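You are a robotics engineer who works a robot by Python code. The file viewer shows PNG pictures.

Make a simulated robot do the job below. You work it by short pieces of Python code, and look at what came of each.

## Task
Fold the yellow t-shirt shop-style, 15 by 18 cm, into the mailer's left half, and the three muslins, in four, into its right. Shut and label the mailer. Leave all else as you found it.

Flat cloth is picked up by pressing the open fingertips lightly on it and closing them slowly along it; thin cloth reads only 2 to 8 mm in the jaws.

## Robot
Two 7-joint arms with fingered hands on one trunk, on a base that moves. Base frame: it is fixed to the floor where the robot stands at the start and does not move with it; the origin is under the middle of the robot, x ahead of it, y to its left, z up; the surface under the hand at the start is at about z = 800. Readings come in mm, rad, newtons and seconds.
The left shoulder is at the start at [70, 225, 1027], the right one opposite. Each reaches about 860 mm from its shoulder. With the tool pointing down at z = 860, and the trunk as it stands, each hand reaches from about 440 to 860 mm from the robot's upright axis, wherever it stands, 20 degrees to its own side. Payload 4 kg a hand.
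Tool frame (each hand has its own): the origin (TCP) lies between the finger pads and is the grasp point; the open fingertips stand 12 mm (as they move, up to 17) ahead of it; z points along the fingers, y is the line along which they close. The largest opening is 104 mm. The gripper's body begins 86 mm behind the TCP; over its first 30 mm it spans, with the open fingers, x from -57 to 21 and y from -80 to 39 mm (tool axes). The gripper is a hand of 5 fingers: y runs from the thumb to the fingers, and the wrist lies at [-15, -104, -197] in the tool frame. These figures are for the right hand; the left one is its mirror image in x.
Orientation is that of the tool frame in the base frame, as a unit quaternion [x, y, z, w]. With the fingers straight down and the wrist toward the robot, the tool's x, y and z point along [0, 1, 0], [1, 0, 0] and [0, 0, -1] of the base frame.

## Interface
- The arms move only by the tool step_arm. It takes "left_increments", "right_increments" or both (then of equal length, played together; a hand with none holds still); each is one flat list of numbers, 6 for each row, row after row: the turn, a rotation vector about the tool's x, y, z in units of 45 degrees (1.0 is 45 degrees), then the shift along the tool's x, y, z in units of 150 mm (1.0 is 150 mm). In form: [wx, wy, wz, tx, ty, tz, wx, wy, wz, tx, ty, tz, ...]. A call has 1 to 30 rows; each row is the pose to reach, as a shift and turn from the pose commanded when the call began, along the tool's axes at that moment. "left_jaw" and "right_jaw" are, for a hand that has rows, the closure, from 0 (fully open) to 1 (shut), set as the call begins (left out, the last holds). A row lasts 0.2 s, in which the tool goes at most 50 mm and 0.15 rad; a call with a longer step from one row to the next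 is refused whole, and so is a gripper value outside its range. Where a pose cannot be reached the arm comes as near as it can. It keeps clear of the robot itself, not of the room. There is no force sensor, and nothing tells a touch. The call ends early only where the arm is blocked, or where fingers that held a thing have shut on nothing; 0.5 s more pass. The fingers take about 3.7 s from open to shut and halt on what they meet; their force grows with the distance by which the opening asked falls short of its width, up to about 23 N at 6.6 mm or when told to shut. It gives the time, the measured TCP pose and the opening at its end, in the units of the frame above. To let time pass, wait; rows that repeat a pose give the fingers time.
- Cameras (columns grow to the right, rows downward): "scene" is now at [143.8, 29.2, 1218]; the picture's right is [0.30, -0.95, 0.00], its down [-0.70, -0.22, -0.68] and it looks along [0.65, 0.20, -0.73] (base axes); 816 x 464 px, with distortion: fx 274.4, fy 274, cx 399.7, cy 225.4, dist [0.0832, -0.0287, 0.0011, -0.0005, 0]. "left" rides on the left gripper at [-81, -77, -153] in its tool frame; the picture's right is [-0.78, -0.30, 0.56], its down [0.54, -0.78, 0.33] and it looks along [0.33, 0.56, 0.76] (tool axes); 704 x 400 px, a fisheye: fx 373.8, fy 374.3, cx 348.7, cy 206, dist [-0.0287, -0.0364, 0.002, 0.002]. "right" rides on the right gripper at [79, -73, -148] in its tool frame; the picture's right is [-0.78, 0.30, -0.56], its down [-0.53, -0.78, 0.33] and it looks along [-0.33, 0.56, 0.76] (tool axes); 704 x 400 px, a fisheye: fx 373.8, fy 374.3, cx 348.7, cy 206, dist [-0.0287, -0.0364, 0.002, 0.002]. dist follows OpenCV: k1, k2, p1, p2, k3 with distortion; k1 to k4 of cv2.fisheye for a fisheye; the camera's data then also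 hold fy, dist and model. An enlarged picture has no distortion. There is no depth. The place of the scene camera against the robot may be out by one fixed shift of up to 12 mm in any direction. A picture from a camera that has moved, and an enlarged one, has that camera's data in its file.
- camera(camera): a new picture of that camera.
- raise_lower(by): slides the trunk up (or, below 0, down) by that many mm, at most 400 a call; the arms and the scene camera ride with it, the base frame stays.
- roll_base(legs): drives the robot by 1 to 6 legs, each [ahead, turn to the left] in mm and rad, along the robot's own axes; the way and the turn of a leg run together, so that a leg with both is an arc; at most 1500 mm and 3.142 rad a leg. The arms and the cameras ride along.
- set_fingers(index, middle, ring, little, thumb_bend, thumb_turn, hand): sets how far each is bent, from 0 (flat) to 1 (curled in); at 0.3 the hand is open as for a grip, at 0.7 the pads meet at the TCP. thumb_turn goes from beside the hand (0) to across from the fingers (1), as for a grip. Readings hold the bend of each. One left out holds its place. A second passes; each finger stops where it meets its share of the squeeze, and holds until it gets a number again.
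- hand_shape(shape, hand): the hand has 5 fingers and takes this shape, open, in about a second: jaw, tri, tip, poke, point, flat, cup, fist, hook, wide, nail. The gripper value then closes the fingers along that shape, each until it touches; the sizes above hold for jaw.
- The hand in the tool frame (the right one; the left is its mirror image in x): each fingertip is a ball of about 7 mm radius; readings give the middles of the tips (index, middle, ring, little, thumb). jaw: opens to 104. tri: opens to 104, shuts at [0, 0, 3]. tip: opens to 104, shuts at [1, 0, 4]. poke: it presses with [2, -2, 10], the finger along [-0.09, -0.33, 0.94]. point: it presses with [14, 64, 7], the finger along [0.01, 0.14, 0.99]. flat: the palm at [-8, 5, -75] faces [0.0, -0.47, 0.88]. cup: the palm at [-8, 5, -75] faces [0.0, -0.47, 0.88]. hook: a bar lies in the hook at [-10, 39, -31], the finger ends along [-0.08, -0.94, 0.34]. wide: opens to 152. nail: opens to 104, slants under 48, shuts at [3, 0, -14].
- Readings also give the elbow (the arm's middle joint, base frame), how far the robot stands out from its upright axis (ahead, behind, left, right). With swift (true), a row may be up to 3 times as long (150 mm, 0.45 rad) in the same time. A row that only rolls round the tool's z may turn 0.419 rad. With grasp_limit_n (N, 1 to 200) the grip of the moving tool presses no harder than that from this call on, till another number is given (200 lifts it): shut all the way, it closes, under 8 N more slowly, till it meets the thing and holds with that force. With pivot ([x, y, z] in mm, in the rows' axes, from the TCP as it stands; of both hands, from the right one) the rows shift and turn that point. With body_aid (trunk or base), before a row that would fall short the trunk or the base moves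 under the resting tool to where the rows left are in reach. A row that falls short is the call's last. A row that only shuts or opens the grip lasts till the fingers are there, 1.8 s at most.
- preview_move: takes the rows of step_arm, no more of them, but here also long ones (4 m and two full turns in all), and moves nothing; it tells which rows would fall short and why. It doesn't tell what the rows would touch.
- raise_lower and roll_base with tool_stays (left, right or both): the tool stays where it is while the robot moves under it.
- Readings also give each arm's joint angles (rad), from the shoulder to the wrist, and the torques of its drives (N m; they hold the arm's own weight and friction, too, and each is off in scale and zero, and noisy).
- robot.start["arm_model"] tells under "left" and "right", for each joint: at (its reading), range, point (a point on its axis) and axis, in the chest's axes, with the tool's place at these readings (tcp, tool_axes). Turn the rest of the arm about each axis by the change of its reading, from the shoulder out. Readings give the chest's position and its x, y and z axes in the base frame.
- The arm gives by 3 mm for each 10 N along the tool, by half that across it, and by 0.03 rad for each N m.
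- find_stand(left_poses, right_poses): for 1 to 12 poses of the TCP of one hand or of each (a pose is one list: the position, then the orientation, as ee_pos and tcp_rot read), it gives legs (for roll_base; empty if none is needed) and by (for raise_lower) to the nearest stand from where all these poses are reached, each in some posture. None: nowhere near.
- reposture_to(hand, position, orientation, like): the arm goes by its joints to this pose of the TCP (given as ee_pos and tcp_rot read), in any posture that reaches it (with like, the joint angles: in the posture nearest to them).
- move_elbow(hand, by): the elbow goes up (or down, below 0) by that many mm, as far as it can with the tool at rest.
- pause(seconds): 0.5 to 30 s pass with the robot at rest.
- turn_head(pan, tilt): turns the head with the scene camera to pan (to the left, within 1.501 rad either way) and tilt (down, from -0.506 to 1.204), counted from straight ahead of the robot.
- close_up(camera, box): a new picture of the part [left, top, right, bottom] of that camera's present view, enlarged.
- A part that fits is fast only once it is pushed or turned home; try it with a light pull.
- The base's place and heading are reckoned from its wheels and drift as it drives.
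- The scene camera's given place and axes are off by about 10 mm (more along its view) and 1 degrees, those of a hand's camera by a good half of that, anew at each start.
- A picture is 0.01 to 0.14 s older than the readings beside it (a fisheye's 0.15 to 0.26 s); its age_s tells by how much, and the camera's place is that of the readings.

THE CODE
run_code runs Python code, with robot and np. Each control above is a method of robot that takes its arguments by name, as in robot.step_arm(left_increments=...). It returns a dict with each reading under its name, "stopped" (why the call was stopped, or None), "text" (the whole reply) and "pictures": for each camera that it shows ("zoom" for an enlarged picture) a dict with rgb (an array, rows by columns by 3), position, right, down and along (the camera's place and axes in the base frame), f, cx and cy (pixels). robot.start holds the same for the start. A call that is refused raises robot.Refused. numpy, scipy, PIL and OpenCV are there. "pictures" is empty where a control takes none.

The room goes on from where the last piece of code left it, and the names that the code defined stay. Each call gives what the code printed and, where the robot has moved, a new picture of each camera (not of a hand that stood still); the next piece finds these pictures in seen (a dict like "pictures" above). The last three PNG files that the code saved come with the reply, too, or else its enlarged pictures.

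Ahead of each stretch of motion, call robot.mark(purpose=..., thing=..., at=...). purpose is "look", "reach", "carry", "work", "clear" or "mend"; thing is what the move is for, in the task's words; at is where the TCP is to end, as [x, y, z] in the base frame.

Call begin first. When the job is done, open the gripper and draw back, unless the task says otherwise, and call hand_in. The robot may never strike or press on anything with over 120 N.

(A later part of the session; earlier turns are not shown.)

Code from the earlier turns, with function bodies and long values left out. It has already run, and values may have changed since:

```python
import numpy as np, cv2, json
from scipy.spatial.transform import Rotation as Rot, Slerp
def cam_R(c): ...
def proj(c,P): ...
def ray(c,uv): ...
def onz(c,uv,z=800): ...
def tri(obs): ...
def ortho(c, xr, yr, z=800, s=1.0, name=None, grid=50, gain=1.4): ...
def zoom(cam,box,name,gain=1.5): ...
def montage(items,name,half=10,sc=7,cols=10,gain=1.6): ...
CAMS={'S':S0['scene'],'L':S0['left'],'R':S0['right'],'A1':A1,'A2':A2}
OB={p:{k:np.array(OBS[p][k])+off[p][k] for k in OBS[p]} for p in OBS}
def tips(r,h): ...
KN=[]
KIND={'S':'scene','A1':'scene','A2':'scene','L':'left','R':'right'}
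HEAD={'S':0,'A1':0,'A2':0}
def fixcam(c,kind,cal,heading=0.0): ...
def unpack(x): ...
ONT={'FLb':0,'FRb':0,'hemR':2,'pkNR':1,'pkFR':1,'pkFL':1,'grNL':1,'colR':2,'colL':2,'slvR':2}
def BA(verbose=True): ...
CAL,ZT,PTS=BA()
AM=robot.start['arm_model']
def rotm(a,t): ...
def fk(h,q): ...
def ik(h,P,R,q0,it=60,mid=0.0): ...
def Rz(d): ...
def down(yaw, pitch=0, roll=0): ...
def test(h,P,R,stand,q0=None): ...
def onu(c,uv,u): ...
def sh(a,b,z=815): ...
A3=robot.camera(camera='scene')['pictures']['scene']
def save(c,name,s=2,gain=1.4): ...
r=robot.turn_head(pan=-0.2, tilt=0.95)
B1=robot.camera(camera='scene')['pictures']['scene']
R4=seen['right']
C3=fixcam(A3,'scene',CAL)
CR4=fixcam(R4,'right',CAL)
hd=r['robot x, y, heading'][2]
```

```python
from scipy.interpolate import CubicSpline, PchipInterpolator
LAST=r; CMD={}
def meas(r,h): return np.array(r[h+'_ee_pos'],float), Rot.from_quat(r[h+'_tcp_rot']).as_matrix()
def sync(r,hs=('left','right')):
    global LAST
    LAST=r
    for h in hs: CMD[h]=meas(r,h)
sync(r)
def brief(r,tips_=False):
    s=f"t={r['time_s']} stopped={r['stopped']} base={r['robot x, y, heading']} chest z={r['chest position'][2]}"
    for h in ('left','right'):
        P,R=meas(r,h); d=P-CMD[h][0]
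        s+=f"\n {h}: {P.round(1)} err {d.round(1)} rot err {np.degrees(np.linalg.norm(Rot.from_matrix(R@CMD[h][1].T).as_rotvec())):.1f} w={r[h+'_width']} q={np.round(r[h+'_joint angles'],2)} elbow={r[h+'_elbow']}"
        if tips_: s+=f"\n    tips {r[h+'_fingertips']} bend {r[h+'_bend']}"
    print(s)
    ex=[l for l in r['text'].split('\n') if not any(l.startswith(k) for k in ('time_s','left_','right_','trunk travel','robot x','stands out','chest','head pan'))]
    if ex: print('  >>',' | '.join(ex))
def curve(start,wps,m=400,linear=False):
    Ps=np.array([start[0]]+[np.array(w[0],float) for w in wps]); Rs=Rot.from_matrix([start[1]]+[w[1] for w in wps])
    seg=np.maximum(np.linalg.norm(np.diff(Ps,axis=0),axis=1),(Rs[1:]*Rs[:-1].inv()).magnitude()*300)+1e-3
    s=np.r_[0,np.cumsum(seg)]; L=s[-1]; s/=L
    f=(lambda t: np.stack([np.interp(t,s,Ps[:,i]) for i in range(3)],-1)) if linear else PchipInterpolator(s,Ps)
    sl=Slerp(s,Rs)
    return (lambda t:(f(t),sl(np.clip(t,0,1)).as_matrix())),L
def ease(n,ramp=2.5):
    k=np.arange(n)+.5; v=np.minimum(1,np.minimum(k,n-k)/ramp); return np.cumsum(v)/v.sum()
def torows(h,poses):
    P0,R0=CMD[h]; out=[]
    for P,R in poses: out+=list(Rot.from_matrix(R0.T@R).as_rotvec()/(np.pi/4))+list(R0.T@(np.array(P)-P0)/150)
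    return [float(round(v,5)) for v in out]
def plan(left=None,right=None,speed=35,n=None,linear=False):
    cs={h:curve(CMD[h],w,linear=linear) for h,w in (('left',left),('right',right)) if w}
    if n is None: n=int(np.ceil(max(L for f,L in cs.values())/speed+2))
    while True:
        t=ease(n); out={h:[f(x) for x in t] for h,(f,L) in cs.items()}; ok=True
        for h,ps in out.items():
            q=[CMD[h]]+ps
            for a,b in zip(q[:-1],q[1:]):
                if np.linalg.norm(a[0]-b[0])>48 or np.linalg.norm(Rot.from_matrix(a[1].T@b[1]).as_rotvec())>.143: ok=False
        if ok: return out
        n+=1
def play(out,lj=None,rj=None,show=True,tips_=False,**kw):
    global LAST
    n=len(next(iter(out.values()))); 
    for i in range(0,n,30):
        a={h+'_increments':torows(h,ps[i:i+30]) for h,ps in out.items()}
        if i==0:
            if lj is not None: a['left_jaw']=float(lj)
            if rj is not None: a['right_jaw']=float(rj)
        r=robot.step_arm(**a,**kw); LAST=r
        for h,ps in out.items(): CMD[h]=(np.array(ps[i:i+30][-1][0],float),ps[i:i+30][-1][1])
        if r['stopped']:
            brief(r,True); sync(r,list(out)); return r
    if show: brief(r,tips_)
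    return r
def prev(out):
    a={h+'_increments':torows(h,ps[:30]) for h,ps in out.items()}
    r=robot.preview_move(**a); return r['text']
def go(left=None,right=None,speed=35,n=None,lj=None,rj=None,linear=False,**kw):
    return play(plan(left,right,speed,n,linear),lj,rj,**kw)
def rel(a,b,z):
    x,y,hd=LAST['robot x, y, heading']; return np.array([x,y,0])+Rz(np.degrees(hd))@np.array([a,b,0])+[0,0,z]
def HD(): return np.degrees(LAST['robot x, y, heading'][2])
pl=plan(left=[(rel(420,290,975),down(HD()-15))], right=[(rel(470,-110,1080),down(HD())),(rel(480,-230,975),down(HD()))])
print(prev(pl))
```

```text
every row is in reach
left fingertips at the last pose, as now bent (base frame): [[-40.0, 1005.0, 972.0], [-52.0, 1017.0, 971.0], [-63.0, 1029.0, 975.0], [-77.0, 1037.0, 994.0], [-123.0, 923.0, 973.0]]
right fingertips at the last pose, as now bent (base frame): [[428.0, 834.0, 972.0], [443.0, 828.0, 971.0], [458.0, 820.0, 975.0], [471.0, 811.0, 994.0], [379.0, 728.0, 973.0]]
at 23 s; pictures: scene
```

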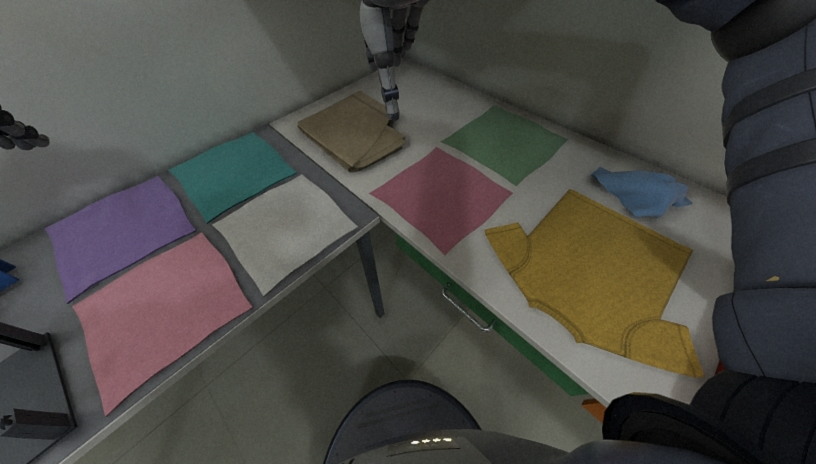

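```python
robot.mark(purpose='reach', thing='yellow t-shirt', at=[float(v) for v in rel(480,-230,975)])
r=play(pl,lj=0.5,rj=0.6,tips_=True)
r=robot.roll_base(legs=[[95,-0.64]]); sync(r); brief(r,True)
```

```text
t=25.0 stopped=None base=[-18.9, 459.9, 1.093] chest z=1175.6
 left: [-82.8 965.8 975.1] err [ 0.5 -0.4  0.1] rot err 0.2 w=51.4 q=[ 1.01  1.51 -1.01  2.39  1.15 -1.08  0.7 ] elbow=[-462.0, 810.0, 1166.0]
    tips [[-5.8, 33.6, 3.6], [11.4, 33.0, 3.6], [27.5, 34.0, 0.2], [41.9, 35.2, -12.1], [0.1, -33.6, 3.2]] bend [0.5, 0.5, 0.5, 0.5, 0.5, 1.0]
 right: [406.5 780.  975. ] err [ 0.4 -0.4 -0. ] rot err 0.1 w=41.3 q=[ 1.52  1.15 -1.52  2.28 -2.18  1.32 -1.94] elbow=[544.0, 421.0, 1168.0]
    tips [[6.2, 27.9, 3.6], [-10.4, 28.2, 4.2], [-26.9, 28.5, -0.3], [-43.3, 30.8, -12.2], [0.3, -28.7, 3.6]] bend [0.54, 0.54, 0.54, 0.54, 0.54, 1.0]
  >> left joints allow a turn about the tool's z of: [3.84, -2.094] | right joints allow a turn about the tool's z of: [5.411, -0.698]
t=27.4 stopped=None base=[49.6, 526.9, 0.466] chest z=1175.6
 left: [291.2 975.4 975.1] err [0. 0. 0.] rot err 0.0 w=51.4 q=[ 1.01  1.51 -1.01  2.39  1.15 -1.08  0.7 ] elbow=[-108.0, 1070.0, 1166.0]
    tips [[-5.8, 33.6, 3.6], [11.4, 33.0, 3.6], [27.5, 34.0, 0.2], [41.9, 35.2, -12.1], [0.1, -33.6, 3.2]] bend [0.5, 0.5, 0.5, 0.5, 0.5, 1.0]
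 right: [579.3 538.8 974.6] err [0. 0. 0.] rot err 0.0 w=41.3 q=[ 1.51  1.15 -1.52  2.28 -2.18  1.32 -1.94] elbow=[481.0, 168.0, 1168.0]
    tips [[6.2, 27.9, 3.6], [-10.4, 28.2, 4.2], [-26.9, 28.5, -0.3], [-43.3, 30.8, -12.2], [0.3, -28.7, 3.6]] bend [0.54, 0.54, 0.54, 0.54, 0.54, 1.0]
at 27 s; pictures: scene, right, left
```

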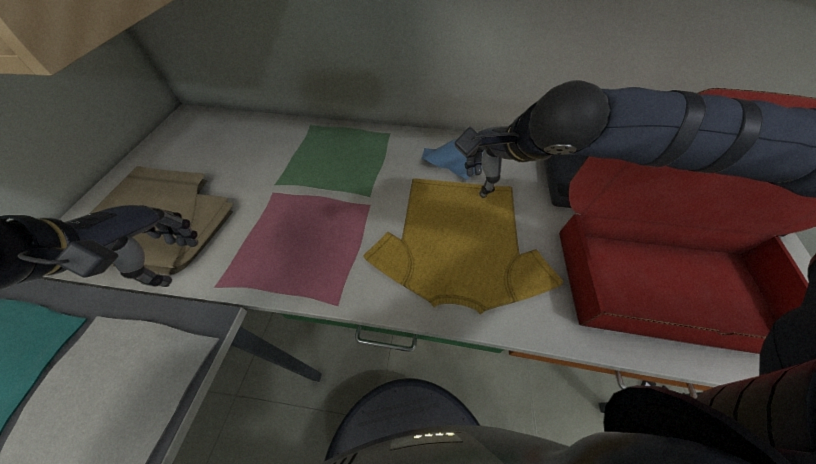

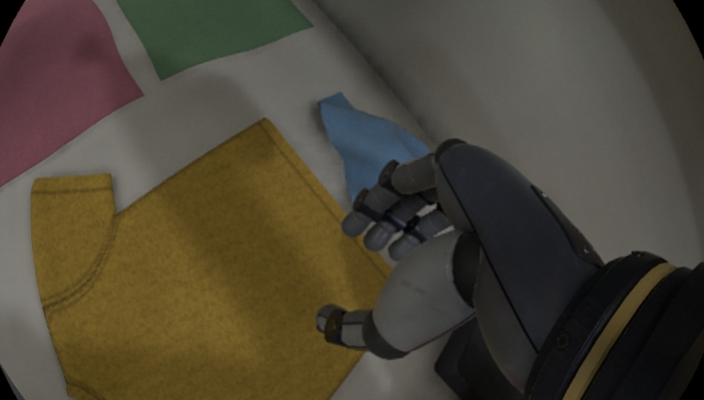

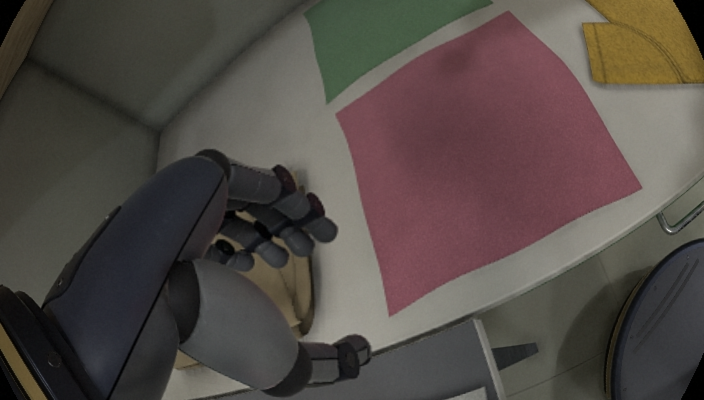

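```python
CAMS.update(S5=seen['scene'],L5=seen['left'],R5=seen['right']); KIND.update(S5='scene',L5='left',R5='right'); HEAD['S5']=LAST['robot x, y, heading'][2]
N={'5pkNL':{'S5':(216,287),'L5':(390,317)},'5pkNR':{'S5':(338,304),'L5':(642,187)},'5pkFL':{'S5':(272,194),'L5':(336,113)},
'5pkFR':{'S5':(370,205),'L5':(510,11),'R5':(144,96)},'5grNL':{'S5':(275,184),'L5':(327,104)},'5grNR':{'S5':(370,196),'L5':(493,3),'R5':(161,79)},
'5grFR':{'S5':(390,133),'R5':(313,26)},'5hemL':{'S5':(412,179),'R5':(266,118)},'5slvT':{'S5':(363,257),'L5':(592,82),'R5':(33,180)},
'5slvB':{'S5':(389,232),'L5':(582,23),'R5':(110,173)},'5pit':{'S5':(402,240),'L5':(609,23),'R5':(116,215)}}
items=[(p+' '+k,CAMS[k],uv) for p,o in N.items() for k,uv in o.items()]
TL5=tips(LAST,'left'); TR5=tips(LAST,'right')
montage(items,'m1.png',gain=2)
items=[]
for k in ('S5','L5','R5'):
    C=fixcam(CAMS[k],KIND[k],CAL,HEAD.get(k,0))
    for nm,T in (('L',TL5),('R',TR5)):
        for i in (0,1,2,4):
            uv=proj(C,T[i]); h,w=CAMS[k]['rgb'].shape[:2]
            if 0<uv[0]<w and 0<uv[1]<h and k[0] in ('S',nm): items.append((f'{k} {nm}{i} {uv.round(1)}',CAMS[k],uv))
montage(items,'m2.png',half=25,sc=4,cols=7,gain=2.5)
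```

```text
at 27 s; pictures: m1.png, m2.png
```

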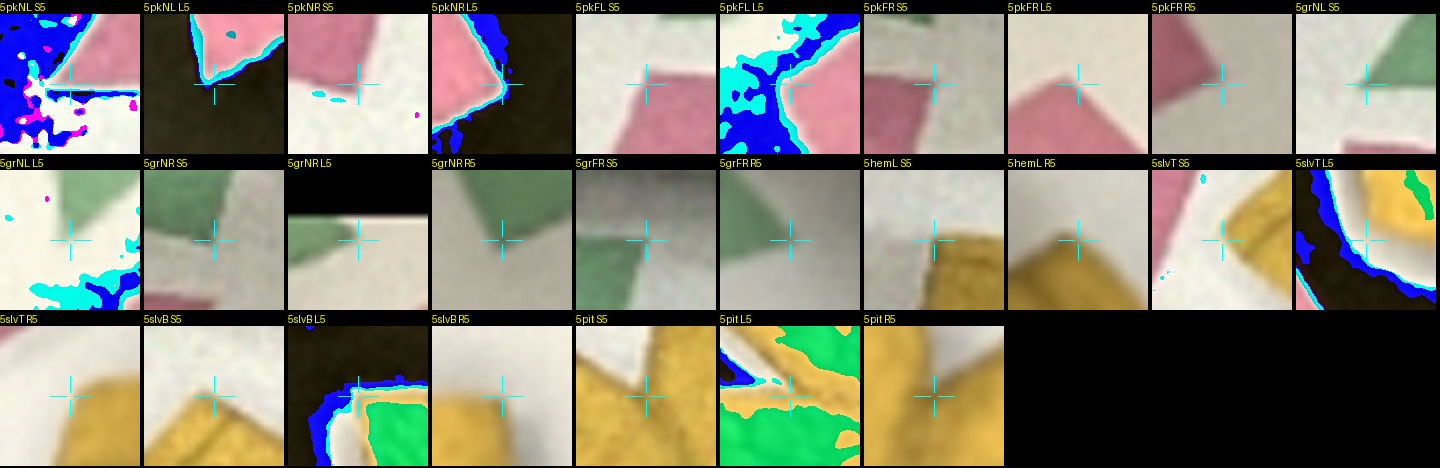

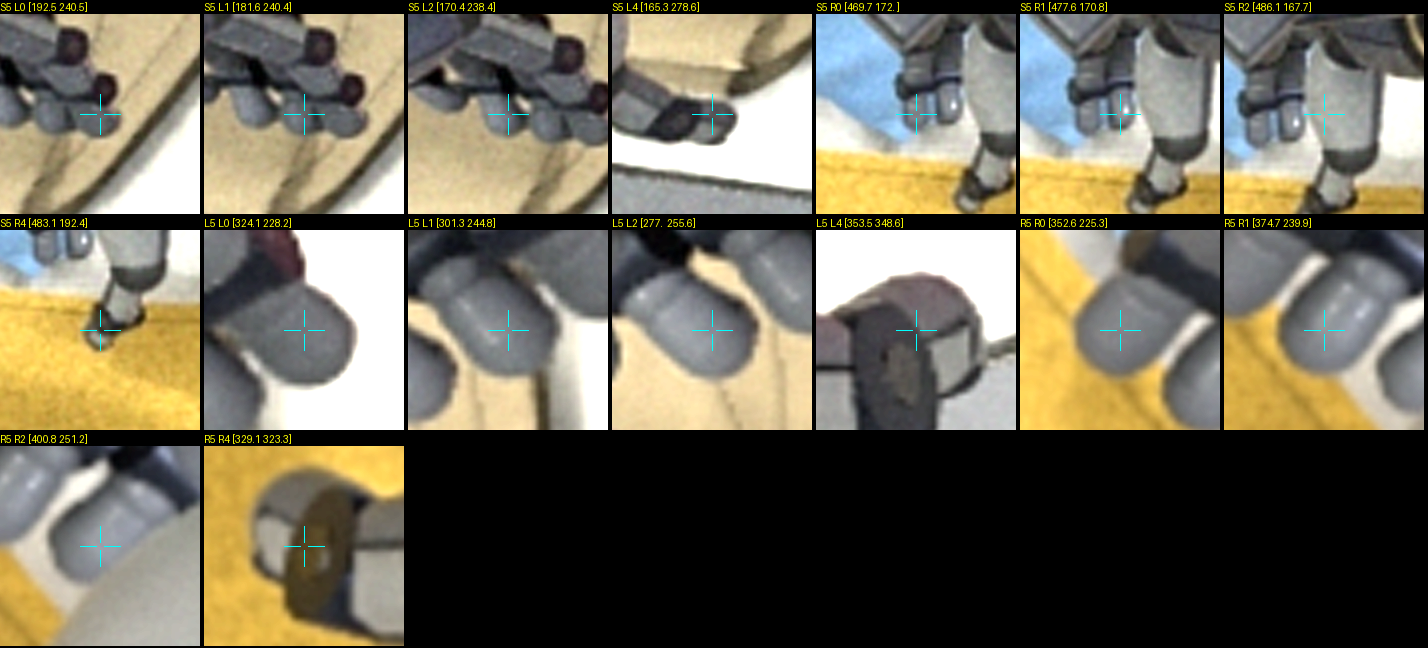

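```python
off={'5pkNL':{'S5':(-1.5,-.5),'L5':(-1,-.7)},'5pkNR':{'S5':(-.3,.5),'L5':(-.3,.5)},'5pkFL':{'S5':(0,-1.7),'L5':(-.3,0)},
'5pkFR':{'S5':(0,-.5),'L5':(-1,-1.3),'R5':(0,-.3)},'5grNL':{'S5':(-.5,0),'L5':(-.7,0)},'5grNR':{'S5':(0,.7),'L5':(0,-1),'R5':(-.5,.7)},
'5grFR':{'S5':(0,0),'R5':(.3,0)},'5hemL':{'S5':(0,-.7),'R5':(-1.7,-1.3)},'5slvB':{'S5':(-1.3,-.7),'R5':(.7,0)}}
for p in off:
    OB[p]={k:np.array(N[p][k])+off[p][k] for k in off[p]}; ONT[p]=3 if p in('5hemL','5slvB') else 1
for k,T,i,d in [('S5',TL5,0,(0,1.5)),('S5',TL5,1,(.5,1)),('S5',TL5,2,(-.5,1)),('S5',TR5,0,(0,.5)),('S5',TR5,1,(0,0)),('L5',TL5,0,(.7,1.3)),('L5',TL5,1,(.7,0)),('L5',TL5,2,(.3,.7)),('R5',TR5,0,(-.3,.3)),('R5',TR5,1,(0,0)),('R5',TR5,2,(-1.5,-.5))]:
    KN.append((k,T[i],proj(fixcam(CAMS[k],KIND[k],CAL,HEAD.get(k,0)),T[i])+d,1.0))
CAL,ZT,PTS=BA()
def fx(c,kind): return fixcam(c,kind,CAL,LAST['robot x, y, heading'][2])
def pic(kind): return fx(robot.camera(camera=kind)['pictures'][kind],kind)
def zpic(kind,box): return fx(robot.close_up(camera=kind, box=[int(round(b)) for b in box])['pictures']['zoom'],kind)
def zat(kind,Pts,pad=10):
    c=pic(kind); uv=proj(c,np.array(Pts,float)); h,w=c['rgb'].shape[:2]
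    uv=uv[uv[:,0]>-9000]
    lo=np.clip(uv.min(0)-pad,0,[w-20,h-20]); hi=np.clip(uv.max(0)+pad,lo+20,[w,h])
    return zpic(kind,[lo[0],lo[1],hi[0],hi[1]])
def top(xr,yr,name='o1.png',kind='scene',z=None,s=2.0,grid=50,gain=1.6):
    z=ZT+2 if z is None else z
    c=zat(kind,[[x,y,z] for x in xr for y in yr]); ortho(c,xr,yr,z=z,s=s,name=name,grid=grid,gain=gain); return c
c=top((330,800),(270,800))
ortho(fx(CAMS['R5'],'right'),(330,800),(270,800),z=ZT+2,s=2,name='o2.png',gain=2.2);
```

```text
{'scene': array([ 0.008,  0.01 , -0.011, -0.788, -5.399, -5.335,  1.37 ,  3.982, -0.83 ]), 'left': array([-0.001, -0.013, -0.006,  5.546, -5.637,  3.199]), 'right': array([ -0.011,   0.009,  -0.01 ,   2.272,   1.489, -17.475])}
table 799.6244527703353 2.132606536090248 rms 0.5251967343544269
sd [0.002 0.002 0.001 1.513 1.365 0.917 0.83  1.315 1.37  0.003 0.005 0.003 1.08  0.833 1.44  0.005 0.006 0.004 1.459 1.332 2.392]
FLt [426.  290.5 874. ] [1.3 1.1 2.2]
FRt [459.7 -77.9 873.6] [1.7 1.1 2.5]
FLb [426.  290.1 799.7] [1.4 1.3 2.2]
FRb [459.8 -78.4 799.7] [2.  1.2 2.4]
hemR [767.  422.7 801.9] [3.9 2.6 2.4]
pkNR [345.4 753.5 800.6] [1.7 4.4 2.3]
pkFR [618.1 772.4 800.5] [3.4 5.  2.4]
pkFL [ 596.8 1041.8  800.7] [3.7 7.2 2.4]
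grNL [ 624.4 1049.7  800.6] [3.9 7.4 2.4]
wingL [ 635.9  362.5 1054.1] [5.3 2.7 2.1]
colR [397.2 470.3 801.7] [1.7 2.6 2.3]
colL [388.6 562.3 801.6] [1.7 3.2 2.3]
slvR [578.8 365.6 801.7] [2.2 1.8 2.3]
BLt [645.6 310.8 870.2] [3.8 1.7 3.2]
5pkNL [ 304.8 1031.4  800.5] [1.2 2.  2.4]
5pkNR [331.4 762.6 800.7] [1.2 1.3 2.3]
5pkFL [ 576.7 1053.1  800.9] [2.9 2.5 2.3]
5pkFR [603.4 784.  800.3] [2.2 1.4 2.3]
5grNL [ 603.7 1065.2  800.5] [3.1 2.6 2.3]
5grNR [629.9 795.5 800.6] [2.3 1.4 2.3]
5grFR [899.9 818.7 800.6] [4.6 2.4 2.4]
5hemL [721.  700.9 802.6] [2.8 1.3 2.4]
5slvB [532.4 715.9 802.5] [1.8 1.3 2.3]
at 27 s; pictures: o1.png, o2.png
```

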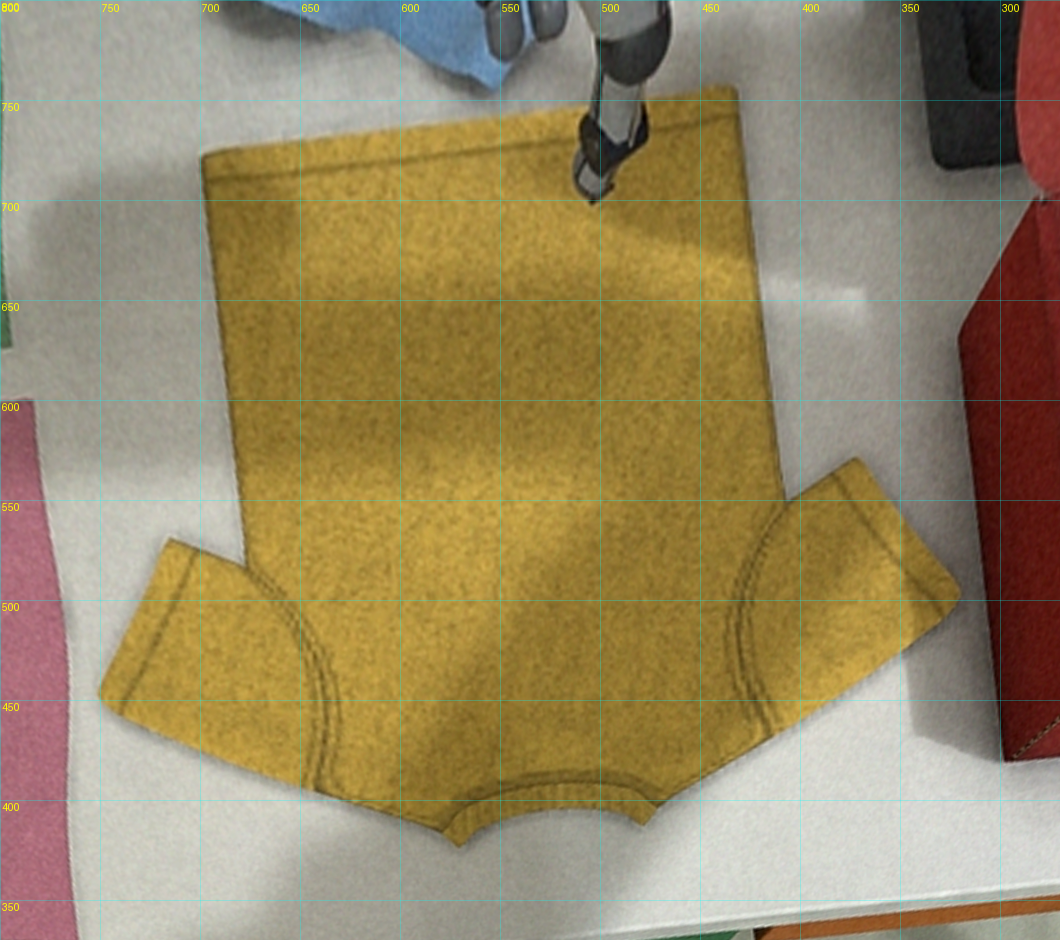

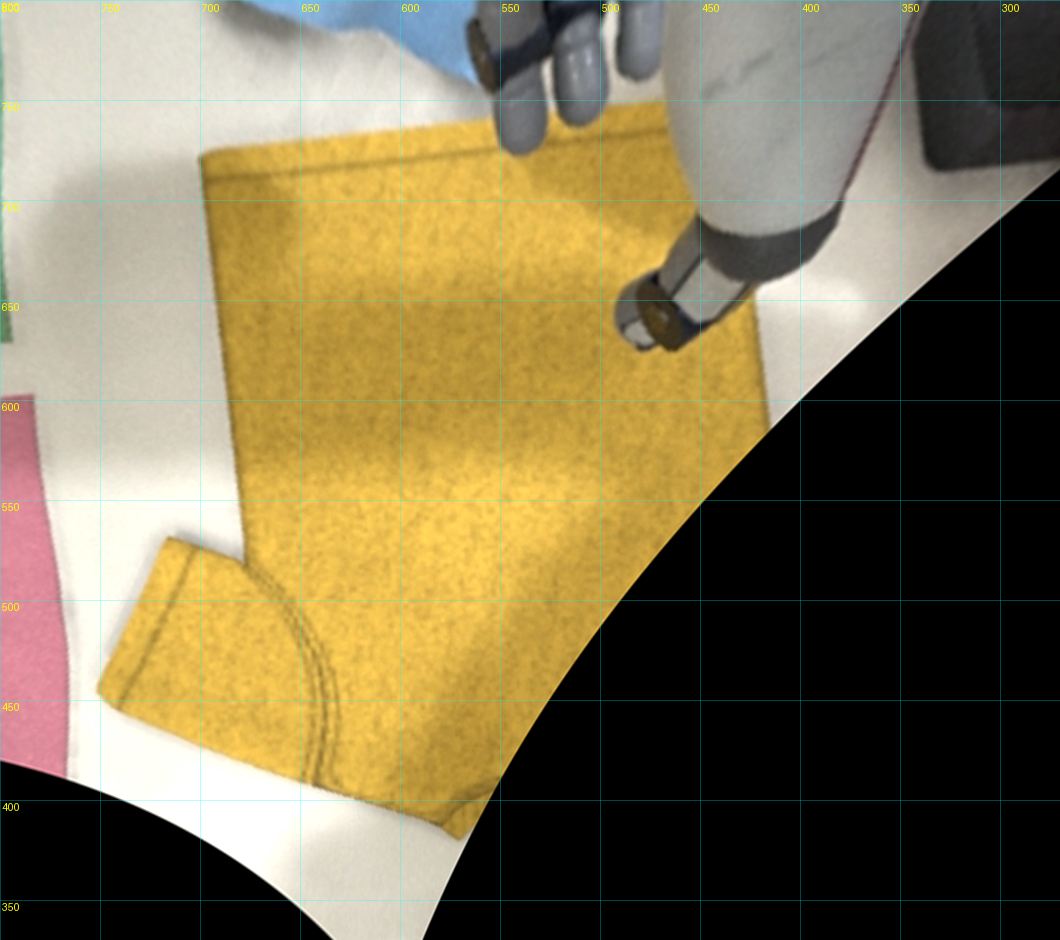

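```python
sa=np.radians(6.9); SA=np.array([np.cos(sa),np.sin(sa),0]); SB=np.array([-np.sin(sa),np.cos(sa),0]); SO=np.array([382,524,0.])
def toab(P): P=np.array(P,float); d=P[...,:2]-SO[:2]; return np.stack([d@SA[:2],d@SB[:2]],-1)
print(toab([[723,700],[757,432],[450,751],[531,716],[517,677],[500,319],[572,372],[550,407],[377,571],[387,478]]).round(1))
# obstacles in the start frame, moved by the odometry offset
def lidcloud():
    A=np.array([645.6,310.8,870]); B=A+np.array([33.7,-368.4,0]); pts=[]
    for s in np.linspace(0,1,14):
        for z in np.linspace(870,1146,12): pts.append(A*(1-s)+B*s+[0,0,z-870])
    W=np.array([636,363,1054.])
    for z in np.linspace(900,1054,8): pts.append([W[0],W[1]-(max(0,960-z))*.5,z])
    F=np.array([426,290.5,873.]); G=np.array([459.7,-78,873.])
    for s in np.linspace(0,1,12): pts+= [F*(1-s)+A*s, G*(1-s)+B*s, F*(1-s)+G*s]
    return np.array(pts)
LID0=lidcloud()
CAB0=np.array([[x,y,z] for x in np.arange(345,950,40) for y in np.arange(885,1400,40) for z in (1250,1300,1350)],float)
OFF=np.array([-15,11,0.])
def segd(P,a,b):
    d=b-a; t=np.clip((P-a)@d/(d@d),0,1); return np.linalg.norm(P-(a+t[:,None]*d),axis=1)
def caps(h,W,P,R):
    sx=-1 if h=='left' else 1
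    T=lambda v: P+R@np.array([v[0]*sx,v[1],v[2]],float)
    return {'upper':(W[1],W[3],58),'fore':(W[3],W[5],50),'wrist':(W[5],T([-15,-60,-140]),55),'palm':(T([-17,-40,-115]),T([-17,15,-70]),42),'fing':(T([-17,15,-70]),T([-12,8,-15]),28),'cam':(T([79,-77,-155]),T([20,-77,-160]),28)}
def simulate(out,stand=None,q0=None,every=3,obst=None):
    x,y,hd=LAST['robot x, y, heading']
    cp=LAST['chest position']; ca=LAST['chest axes'][0]
    st=stand or (cp[0],cp[1],np.degrees(np.arctan2(ca[1],ca[0])),cp[2]); Rc=Rz(st[2]); o=np.array([st[0],st[1],st[3]])
    q={h:np.array((q0 or {}).get(h,LAST[h+'_joint angles'])) for h in out}
    ob=obst if obst is not None else {'lid':LID0+OFF,'cab':CAB0+OFF}
    n=len(next(iter(out.values())))
    for i in range(n):
        s=f'{i:2d}'; cc={}
        for h in out:
            P,R=out[h][i]; q[h],ep,er,pts=ik(h,Rc.T@(P-o),Rc.T@R,q[h]); W=pts@Rc.T+o
            lim=np.array(AM[h]['range']); mar=np.minimum(q[h]-lim[:,0],lim[:,1]-q[h])
            cc[h]=caps(h,W,P,R)
            best=min(((segd(O,a,b).min()-rr,k,nm) for k,(a,b,rr) in cc[h].items() for nm,O in ob.items()))
            s+=f' | {h[0]} e{ep:.0f} m{mar.min():.2f}(q{mar.argmin()+1}) elb{W[3].round()} clr {best[0]:.0f} {best[1]}-{best[2]}'
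        if len(cc)==2:
            best=min((segd(np.linspace(a,b,12),c,d).min()-r1-r2,k,k2) for k,(a,b,r1) in cc['left'].items() for k2,(c,d,r2) in cc['right'].items())
            s+=f' | arms {best[0]:.0f} {best[1]}-{best[2]}'
        if i%every==every-1 or i==n-1: print(s)
    return q
def arc(a0,b0,z0,a1,b1,z1,H,Rf,n):
    out=[]
    for t in ease(n):
        ph=np.pi*t; w=(1-np.cos(ph))/2
        out.append((sh(a0+(a1-a0)*w,b0+(b1-b0)*w,z0+(z1-z0)*w+H*np.sin(ph)),Rf(t)))
    return out
appr=plan(left=[(sh(127,181,900),down(-15)),(sh(127,181,835),down(-15))], right=[(sh(322,122,900),down(10,0,-15)),(sh(324,124,835),down(10,0,-15))])
q=simulate(appr)
fold={'left':arc(127,181,813,127,-27,828,80,lambda t:down(-15+25*t,0,30*t),18),'right':arc(304,124,813,304,30,826,38,lambda t:down(10,0,-15+50*t),18)}
q=simulate(fold,q0=q)
```

```text
[[ 359.7  133.8]
 [ 361.2 -136.4]
 [  94.8  217.2]
 [ 171.   172.7]
 [ 152.4  135.7]
 [  92.5 -217.7]
 [ 170.4 -173.7]
 [ 152.7 -136.3]
 [   0.7   47.3]
 [  -0.6  -46.3]]
 2 | l e0 m0.12(q4) elb[  -8. 1085. 1115.] clr 66 wrist-cab | r e0 m0.40(q4) elb[ 514.  222. 1170.] clr 68 fore-lid | arms 239 cam-cam
 5 | l e0 m0.25(q4) elb[ 122. 1057. 1080.] clr 63 wrist-cab | r e0 m0.58(q6) elb[ 539.  302. 1176.] clr 41 upper-lid | arms 113 palm-cam
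 8 | l e0 m0.42(q4) elb[ 185. 1020. 1071.] clr 94 fore-cab | r e0 m0.59(q6) elb[ 543.  367. 1178.] clr 45 upper-lid | arms 41 palm-cam
11 | l e0 m0.53(q4) elb[ 201. 1004. 1060.] clr 119 fore-cab | r e0 m0.59(q6) elb[ 540.  406. 1170.] clr 68 upper-lid | arms 34 palm-wrist
14 | l e0 m0.61(q4) elb[ 188.  997. 1030.] clr 169 fore-cab | r e0 m0.59(q5) elb[ 537.  418. 1148.] clr 75 upper-lid | arms 42 palm-wrist
15 | l e0 m0.62(q4) elb[ 187.  996. 1027.] clr 174 fore-cab | r e0 m0.59(q5) elb[ 537.  419. 1146.] clr 75 upper-lid | arms 44 palm-wrist
 2 | l e0 m0.60(q4) elb[ 199.  985. 1025.] clr 174 fore-cab | r e0 m0.55(q5) elb[ 540.  394. 1145.] clr 58 upper-lid | arms 27 palm-wrist
 5 | l e0 m0.51(q6) elb[ 247.  946. 1041.] clr 154 fore-cab | r e0 m0.52(q5) elb[ 542.  339. 1152.] clr 32 upper-lid | arms 18 palm-wrist
 8 | l e0 m0.32(q6) elb[ 298.  878. 1066.] clr 128 upper-cab | r e0 m0.47(q5) elb[ 533.  280. 1147.] clr 40 fore-lid | arms 9 palm-wrist
11 | l e0 m0.12(q2) elb[ 326.  798. 1089.] clr 129 upper-cab | r e0 m0.42(q5) elb[ 513.  228. 1133.] clr 20 fore-lid | arms 4 palm-wrist
14 | l e60 m0.02(q2) elb[ 320.  760. 1062.] clr 81 cam-lid | r e0 m0.36(q5) elb[ 492.  195. 1111.] clr 7 fore-lid | arms 8 palm-wrist
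17 | l e99 m0.02(q2) elb[ 292.  745. 1004.] clr 43 cam-lid | r e0 m0.32(q5) elb[ 480.  184. 1090.] clr 1 fore-lid | arms 12 palm-wrist
at 27 s; pictures: none, as the robot has not moved
```

```python
def evalp(out,st,q0=None,obst=None):
    Rc=Rz(st[2]); o=np.array([st[0],st[1],st[3]])
    q={h:np.array((q0 or {}).get(h,LAST[h+'_joint angles'])) for h in out}
    ob=obst if obst is not None else {'lid':LID0+OFF,'cab':CAB0+OFF}
    n=len(next(iter(out.values()))); res={h:[0,(9,0),(999,'')] for h in out}; arms=(999,'')
    for i in range(n):
        cc={}
        for h in out:
            P,R=out[h][i]; q[h],ep,er,pts=ik(h,Rc.T@(P-o),Rc.T@R,q[h]); W=pts@Rc.T+o
            lim=np.array(AM[h]['range']); mar=np.minimum(q[h]-lim[:,0],lim[:,1]-q[h]); cc[h]=caps(h,W,P,R)
            best=min(((round(segd(O,a,b).min()-rr),k+'-'+nm) for k,(a,b,rr) in cc[h].items() for nm,O in ob.items()))
            res[h]=[max(res[h][0],round(ep+er*300)),min(res[h][1],(round(float(mar.min()),2),int(mar.argmin()+1))),min(res[h][2],best)]
        if len(cc)==2: arms=min(arms,min((round(segd(np.linspace(a,b,10),c,d).min()-r1-r2),k+'-'+k2) for k,(a,b,r1) in cc['left'].items() for k2,(c,d,r2) in cc['right'].items()))
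    return res,arms,q
foldL={'left':arc(304,124,813,304,30,826,38,lambda t:down(0,0,-10+45*t),8),'right':arc(135,165,813,135,-12,828,70,lambda t:down(70+10*t,25*t,0),8)}
foldR={'left':arc(304,-124,813,304,-30,826,38,lambda t:down(0,0,15-50*t),8),'right':arc(127,-181,813,127,27,832,80,lambda t:down(34-20*t,0,-30*t),8)}
for st in [(50,527,12,1175),(50,527,5,1175),(50,527,-5,1175),(50,527,-15,1175),(50,527,-25,1175),(90,527,-5,1175),(90,527,-15,1175)]:
    print(st)
    for nm,f in (('L',foldL),('R',foldR)):
        res,arms,q=evalp(f,st); print('   ',nm,res,arms)
```

```text
(50, 527, 12, 1175)
    L {'left': [0, (0.14, 2), (52, 'cam-lid')], 'right': [0, (0.33, 7), (44, 'wrist-lid')]} (-4, 'wrist-palm')
    R {'left': [272, (0.02, 2), (-27, 'cam-lid')], 'right': [0, (0.15, 4), (4, 'palm-lid')]} (10, 'wrist-palm')
(50, 527, 5, 1175)
    L {'left': [0, (0.34, 2), (52, 'cam-lid')], 'right': [0, (0.3, 3), (44, 'wrist-lid')]} (-4, 'wrist-palm')
    R {'left': [26, (0.02, 2), (-27, 'cam-lid')], 'right': [0, (0.24, 4), (4, 'palm-lid')]} (10, 'wrist-palm')
(50, 527, -5, 1175)
    L {'left': [0, (0.34, 6), (52, 'cam-lid')], 'right': [0, (0.22, 3), (44, 'wrist-lid')]} (-4, 'wrist-palm')
    R {'left': [0, (0.32, 2), (-27, 'cam-lid')], 'right': [0, (0.21, 2), (4, 'palm-lid')]} (10, 'wrist-palm')
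(50, 527, -15, 1175)
    L {'left': [0, (0.26, 6), (52, 'cam-lid')], 'right': [385, (0.02, 7), (38, 'fore-lid')]} (-4, 'wrist-palm')
    R {'left': [0, (0.49, 6), (-27, 'cam-lid')], 'right': [0, (0.05, 2), (4, 'palm-lid')]} (10, 'wrist-palm')
(50, 527, -25, 1175)
    L {'left': [0, (0.2, 6), (52, 'cam-lid')], 'right': [431, (0.02, 2), (40, 'wrist-lid')]} (-4, 'wrist-palm')
    R {'left': [0, (0.41, 6), (-27, 'cam-lid')], 'right': [88, (0.02, 2), (4, 'palm-lid')]} (10, 'wrist-palm')
(90, 527, -5, 1175)
    L {'left': [0, (0.24, 6), (52, 'cam-lid')], 'right': [0, (0.35, 3), (44, 'wrist-lid')]} (-4, 'wrist-palm')
    R {'left': [0, (0.38, 2), (-27, 'cam-lid')], 'right': [0, (0.17, 2), (4, 'palm-lid')]} (10, 'wrist-palm')
(90, 527, -15, 1175)
    L {'left': [0, (0.17, 6), (52, 'cam-lid')], 'right': [0, (0.16, 2), (44, 'wrist-lid')]} (-4, 'wrist-palm')
    R {'left': [0, (0.39, 6), (-27, 'cam-lid')], 'right': [0, (0.04, 2), (4, 'palm-lid')]} (10, 'wrist-palm')
at 27 s; pictures: none, as the robot has not moved
```

```python
def curstand():
    cp=LAST['chest position']; ca=LAST['chest axes'][0]; return (cp[0],cp[1],np.degrees(np.arctan2(ca[1],ca[0])),cp[2])
st=curstand(); Rc=Rz(st[2]); o=np.array([st[0],st[1],st[3]])
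Pt=rel(450,-60,1000); Rt=down(HD()+55)
qn=np.array(LAST['right_joint angles'])
qf,ep,er,_=ik('right',Rc.T@(Pt-o),Rc.T@Rt,qn); print('same posture',qf,ep)
qu=qf+[0,0,0,0,np.pi,0,np.pi]; qu[5]*=-1
qu,ep,er,_=ik('right',Rc.T@(Pt-o),Rc.T@Rt,qu); print('unwound',qu,ep)
for t in np.linspace(0,1,11):
    q=qn+(qu-qn)*t; p,R,pts,_=fk('right',q); P=Rc@p+o; cc=caps('right',pts@Rc.T+o,P,Rc@R)
    print(round(t,1),P.round(),(Rc@R)[:,2].round(2),min(((round(segd(O,a,b).min()-rr),k,nm) for k,(a,b,rr) in cc.items() for nm,O in {'lid':LID0+OFF,'cab':CAB0+OFF}.items())))
foldL={'left':arc(304,125,813,304,30,826,38,lambda t:down(-5,0,40*t),8),'right':arc(105,156,813,105,-2,828,60,lambda t:down(88+12*t,20*t,0),8)}
for q0 in (qf,qu):
    print(evalp(foldL,(50,527,-3,1175),q0={'right':q0}))
```

```text
same posture [ 1.595  0.822 -1.524  2.152 -1.784  1.02  -2.698] 0.030273248162962226
unwound [ 1.595  0.822 -1.524  2.152  1.358 -1.02   0.444] 0.08811791684935728
0.0 [580. 539. 975.] [-0. -0. -1.] (95, 'fore', 'lid')
0.1 [499. 602. 983.] [-0.41  0.3  -0.86] (92, 'fore', 'lid')
0.2 [ 433.  655. 1031.] [-0.69  0.54 -0.48] (90, 'fore', 'lid')
0.3 [ 403.  695. 1100.] [-0.71  0.71 -0.  ] (86, 'upper', 'lid')
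0.4 [ 415.  724. 1166.] [-0.44  0.81  0.39] (81, 'upper', 'lid')
0.5 [ 458.  744. 1205.] [0.01 0.85 0.53] (75, 'upper', 'lid')
0.6 [ 511.  755. 1203.] [0.45 0.82 0.37] (70, 'upper', 'lid')
0.7 [ 551.  755. 1165.] [ 0.7   0.71 -0.03] (66, 'upper', 'lid')
0.8 [ 560.  742. 1104.] [ 0.68  0.53 -0.5 ] (62, 'upper', 'lid')
0.9 [ 534.  716. 1042.] [ 0.41  0.28 -0.87] (57, 'upper', 'lid')
1.0 [ 479.  676. 1000.] [ 0. -0. -1.] (54, 'upper', 'lid')
({'left': [0, (0.35, 6), (62, 'cam-lid')], 'right': [423, (0.02, 7), (12, 'wrist-lid')]}, (-28, 'wrist-wrist'), {'left': array([ 1.16 ,  0.146, -1.55 ,  1.254,  0.312, -1.654,  0.894]), 'right': array([ 0.696,  0.34 , -0.844,  1.513, -1.561,  1.242, -2.982])})
({'left': [0, (0.35, 6), (62, 'cam-lid')], 'right': [0, (0.45, 2), (37, 'wrist-lid')]}, (-26, 'wrist-wrist'), {'left': array([ 1.16 ,  0.146, -1.55 ,  1.254,  0.312, -1.654,  0.894]), 'right': array([ 0.986,  0.556, -1.371,  1.613,  1.954, -0.855, -1.152])})
at 27 s; pictures: none, as the robot has not moved
```

```python
for yl,pl_,rl,yr,pr in [(-5,-12,35,75,10),(-12,-15,35,80,10),(-15,-15,30,85,10),(-15,-20,35,85,15)]:
    foldL={'left':arc(304,125,813,304,30,826,38,lambda t:down(-5+(yl+5)*t,pl_*t,rl*t),8),'right':arc(105,156,813,105,-2,828,60,lambda t:down(80+(yr-80)*t,pr*t,0),8)}
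    print((yl,pl_,rl,yr,pr),evalp(foldL,(50,527,-3,1175),q0={'right':qu})[:2])
robot.mark(purpose='reach', thing='yellow t-shirt', at=[float(v) for v in Pt])
r=robot.reposture_to(hand='right',position=[float(v) for v in Pt],orientation=[float(v) for v in Rot.from_matrix(Rt).as_quat()],like=[float(v) for v in qu])
sync(r); brief(r)
```

```text
(-5, -12, 35, 75, 10) ({'left': [0, (0.4, 6), (52, 'cam-lid')], 'right': [0, (0.46, 2), (99, 'fore-lid')]}, (21, 'wrist-wrist'))
(-12, -15, 35, 80, 10) ({'left': [0, (0.45, 6), (61, 'cam-lid')], 'right': [0, (0.46, 2), (91, 'wrist-lid')]}, (23, 'wrist-wrist'))
(-15, -15, 30, 85, 10) ({'left': [0, (0.5, 6), (68, 'cam-lid')], 'right': [0, (0.46, 2), (79, 'wrist-lid')]}, (19, 'cam-wrist'))
(-15, -20, 35, 85, 15) ({'left': [0, (0.46, 6), (61, 'cam-lid')], 'right': [0, (0.46, 2), (78, 'wrist-lid')]}, (24, 'cam-wrist'))
t=32.3 stopped=None base=[49.6, 526.9, 0.466] chest z=1176.1
 left: [290.6 975.5 975.1] err [0. 0. 0.] rot err 0.0 w=51.4 q=[ 1.01  1.51 -1.01  2.39  1.15 -1.08  0.7 ] elbow=[-108.0, 1070.0, 1166.0]
 right: [478.4 675.9 999.8] err [0. 0. 0.] rot err 0.0 w=41.6 q=[ 1.56  0.82 -1.48  2.15  1.35 -1.04  0.43] elbow=[529.0, 264.0, 1175.0]
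at 32 s; pictures: scene, right
```

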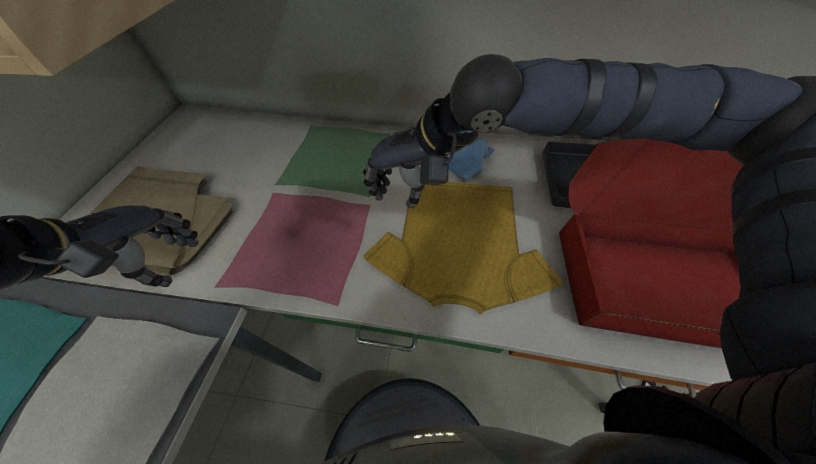

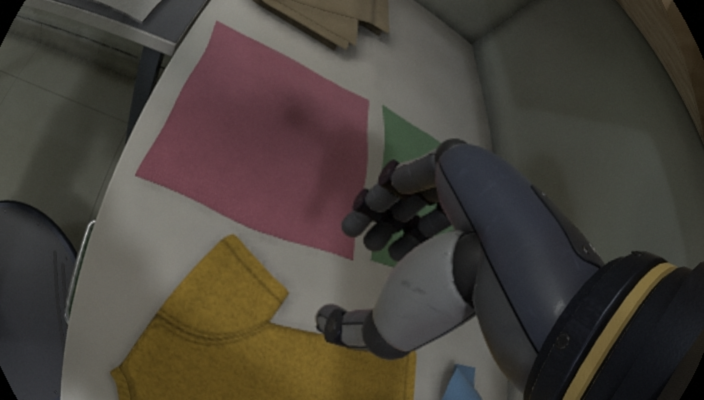

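```python
robot.mark(purpose='reach', thing='yellow t-shirt', at=[496,444,1000])
r=robot.roll_base(legs=[[0,-0.515]]); sync(r)
r=robot.turn_head(pan=0.1, tilt=1.0); sync(r); brief(r)
c=top((330,800),(270,800))
```

```text
t=35.7 stopped=None base=[43.5, 528.0, -0.046] chest z=1176.1
 left: [479.7 798.2 975.3] err [0. 0. 0.] rot err 0.0 w=51.4 q=[ 1.01  1.51 -1.01  2.39  1.15 -1.08  0.7 ] elbow=[180.0, 1077.0, 1166.0]
 right: [495.8 445.  999.4] err [0. 0. 0.] rot err 0.0 w=41.6 q=[ 1.56  0.82 -1.48  2.15  1.35 -1.04  0.44] elbow=[337.0, 62.0, 1175.0]
at 36 s; pictures: scene, right, left, o1.png
```

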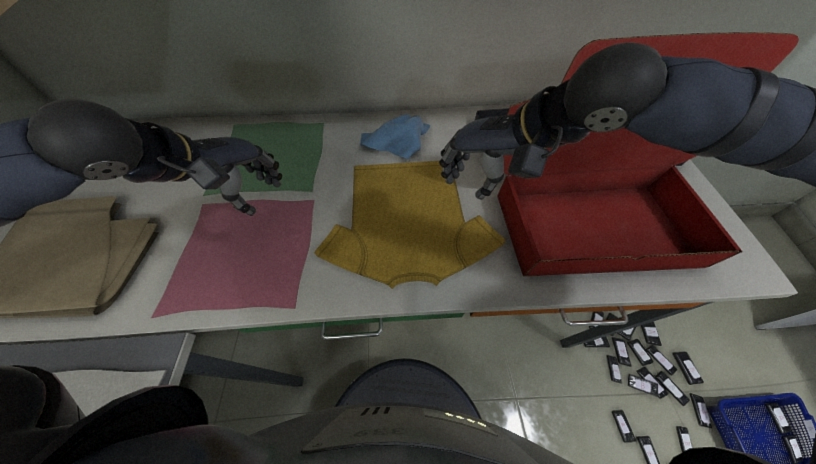

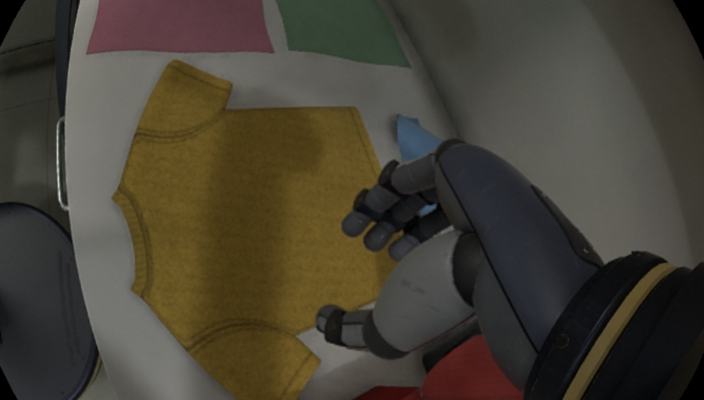

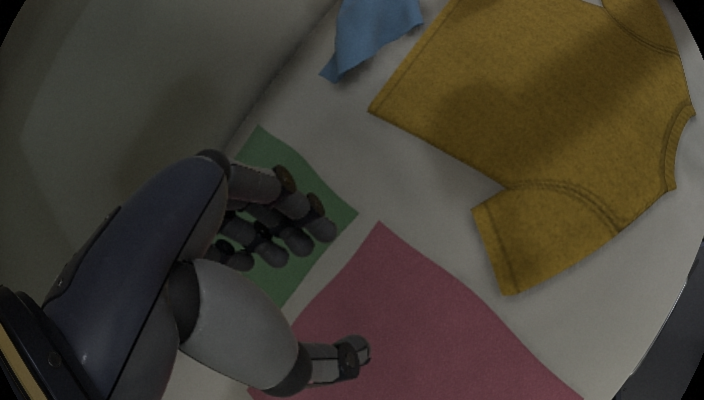

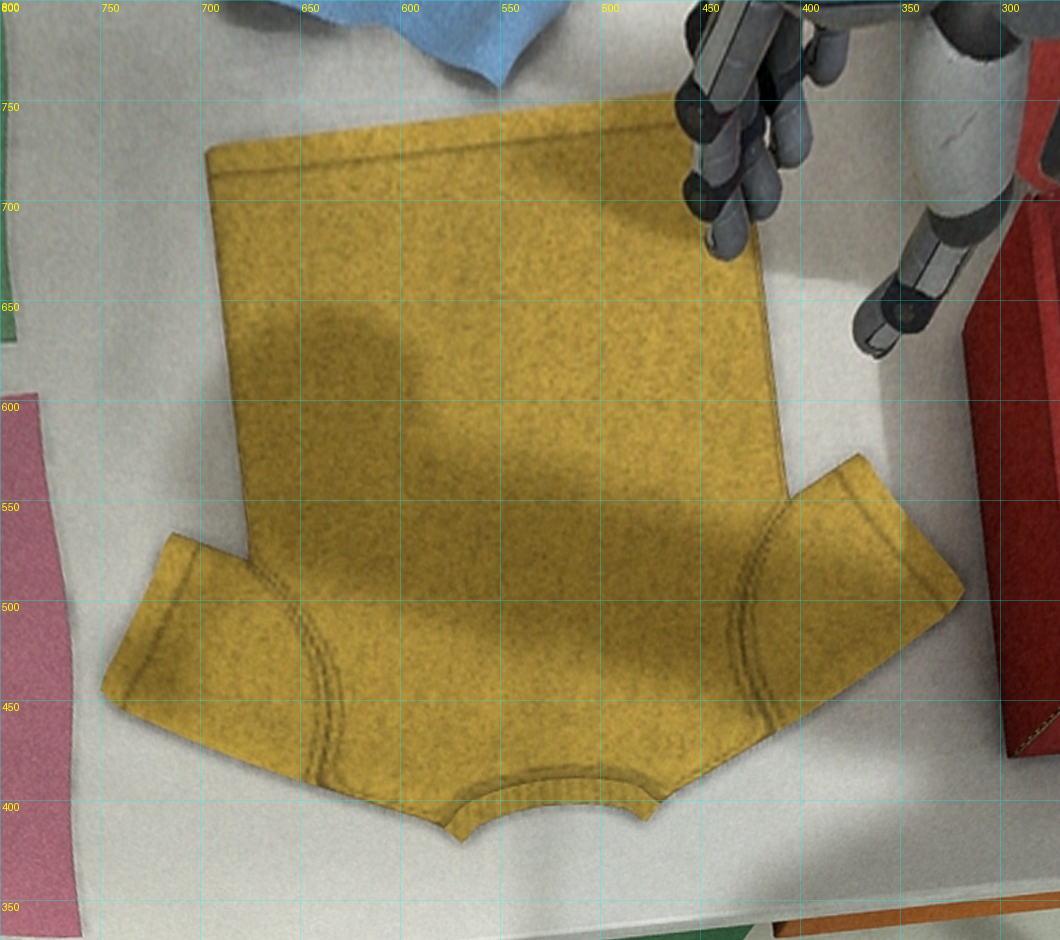

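```python
SO=np.array([384.5,522.5,0.]); OFF=np.array([-12.5,9.5,0])
appr=plan(left=[(sh(315,135,880),down(-5)),(sh(324,121,840),down(-5)),(sh(324,121,817),down(-5))], right=[(sh(104,150,900),down(78)),(sh(106,173,842),down(82)),(sh(106,173,817),down(82))],speed=30)
print(evalp(appr,curstand())[:2])
robot.mark(purpose='reach', thing='yellow t-shirt', at=[float(v) for v in sh(106,173,812)])
r=play(appr,lj=0.6,rj=0.6,tips_=True)
T0={h:np.array(r[h+'_joint torques']) for h in ('left','right')}
r=go(left=[(sh(324,121,812),down(-5))],right=[(sh(106,173,812),down(82))],n=3,tips_=True)
print({h:np.array(r[h+'_joint torques'])-T0[h] for h in T0})
```

```text
({'left': [0, (0.14, 4), (31, 'fore-cab')], 'right': [0, (0.37, 4), (93, 'palm-lid')]}, (17, 'cam-palm'))
t=38.9 stopped=None base=[43.5, 528.0, -0.046] chest z=1175.8
 left: [692.1 681.8 816.7] err [ 0.5  0.3 -0.3] rot err 0.2 w=41.3 q=[ 0.97  0.65 -1.18  1.53  0.62 -1.1   0.87] elbow=[368.0, 924.0, 1028.0]
    tips [[-6.1, 27.8, 4.4], [10.6, 27.6, 3.8], [27.1, 29.9, -0.9], [42.0, 30.0, -12.1], [-0.1, -28.3, 2.6]] bend [0.54, 0.54, 0.54, 0.54, 0.54, 1.0]
 right: [469.2 707.2 816.8] err [ 0.3  0.2 -0.2] rot err 0.3 w=41.6 q=[ 1.26  0.02 -1.72  1.49  1.23 -0.76  0.07] elbow=[422.0, 301.0, 1072.0]
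    tips [[6.2, 27.9, 3.6], [-10.4, 28.2, 4.2], [-26.9, 28.5, -0.3], [-42.4, 30.2, -11.2], [0.3, -28.7, 3.6]] bend [0.54, 0.54, 0.54, 0.54, 0.54, 1.0]
  >> left joints allow a turn about the tool's z of: [1.745, -2.094] | right joints allow a turn about the tool's z of: [1.571, -0.698]
t=39.9 stopped=None base=[43.5, 528.0, -0.046] chest z=1175.9
 left: [692.  681.6 813.4] err [0.4 0.1 1.4] rot err 0.4 w=41.6 q=[ 0.97  0.64 -1.18  1.52  0.62 -1.09  0.87] elbow=[367.0, 923.0, 1026.0]
    tips [[-5.3, 26.4, 4.3], [10.6, 27.6, 3.8], [27.1, 29.9, -0.9], [42.0, 30.0, -12.1], [-0.1, -28.3, 2.6]] bend [0.54, 0.55, 0.54, 0.54, 0.54, 1.0]
 right: [468.7 707.2 813.5] err [-0.2  0.2  1.5] rot err 0.1 w=41.6 q=[ 1.25  0.02 -1.72  1.49  1.22 -0.75  0.06] elbow=[421.0, 301.0, 1069.0]
    tips [[6.2, 27.9, 3.6], [-10.5, 26.8, 3.8], [-26.9, 28.5, -0.3], [-42.4, 30.2, -11.2], [0.3, -28.7, 3.6]] bend [0.54, 0.55, 0.54, 0.54, 0.54, 1.0]
  >> left joints allow a turn about the tool's z of: [1.745, -2.094] | right joints allow a turn about the tool's z of: [1.571, -0.698]
{'left': array([-1.82, -0.16, -1.7 , -0.29,  0.13, -0.25, -0.01]), 'right': array([-1.78, -0.17, -1.8 , -0.07, -0.05, -0.4 ,  0.01])}
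at 40 s; pictures: scene, right, left
```

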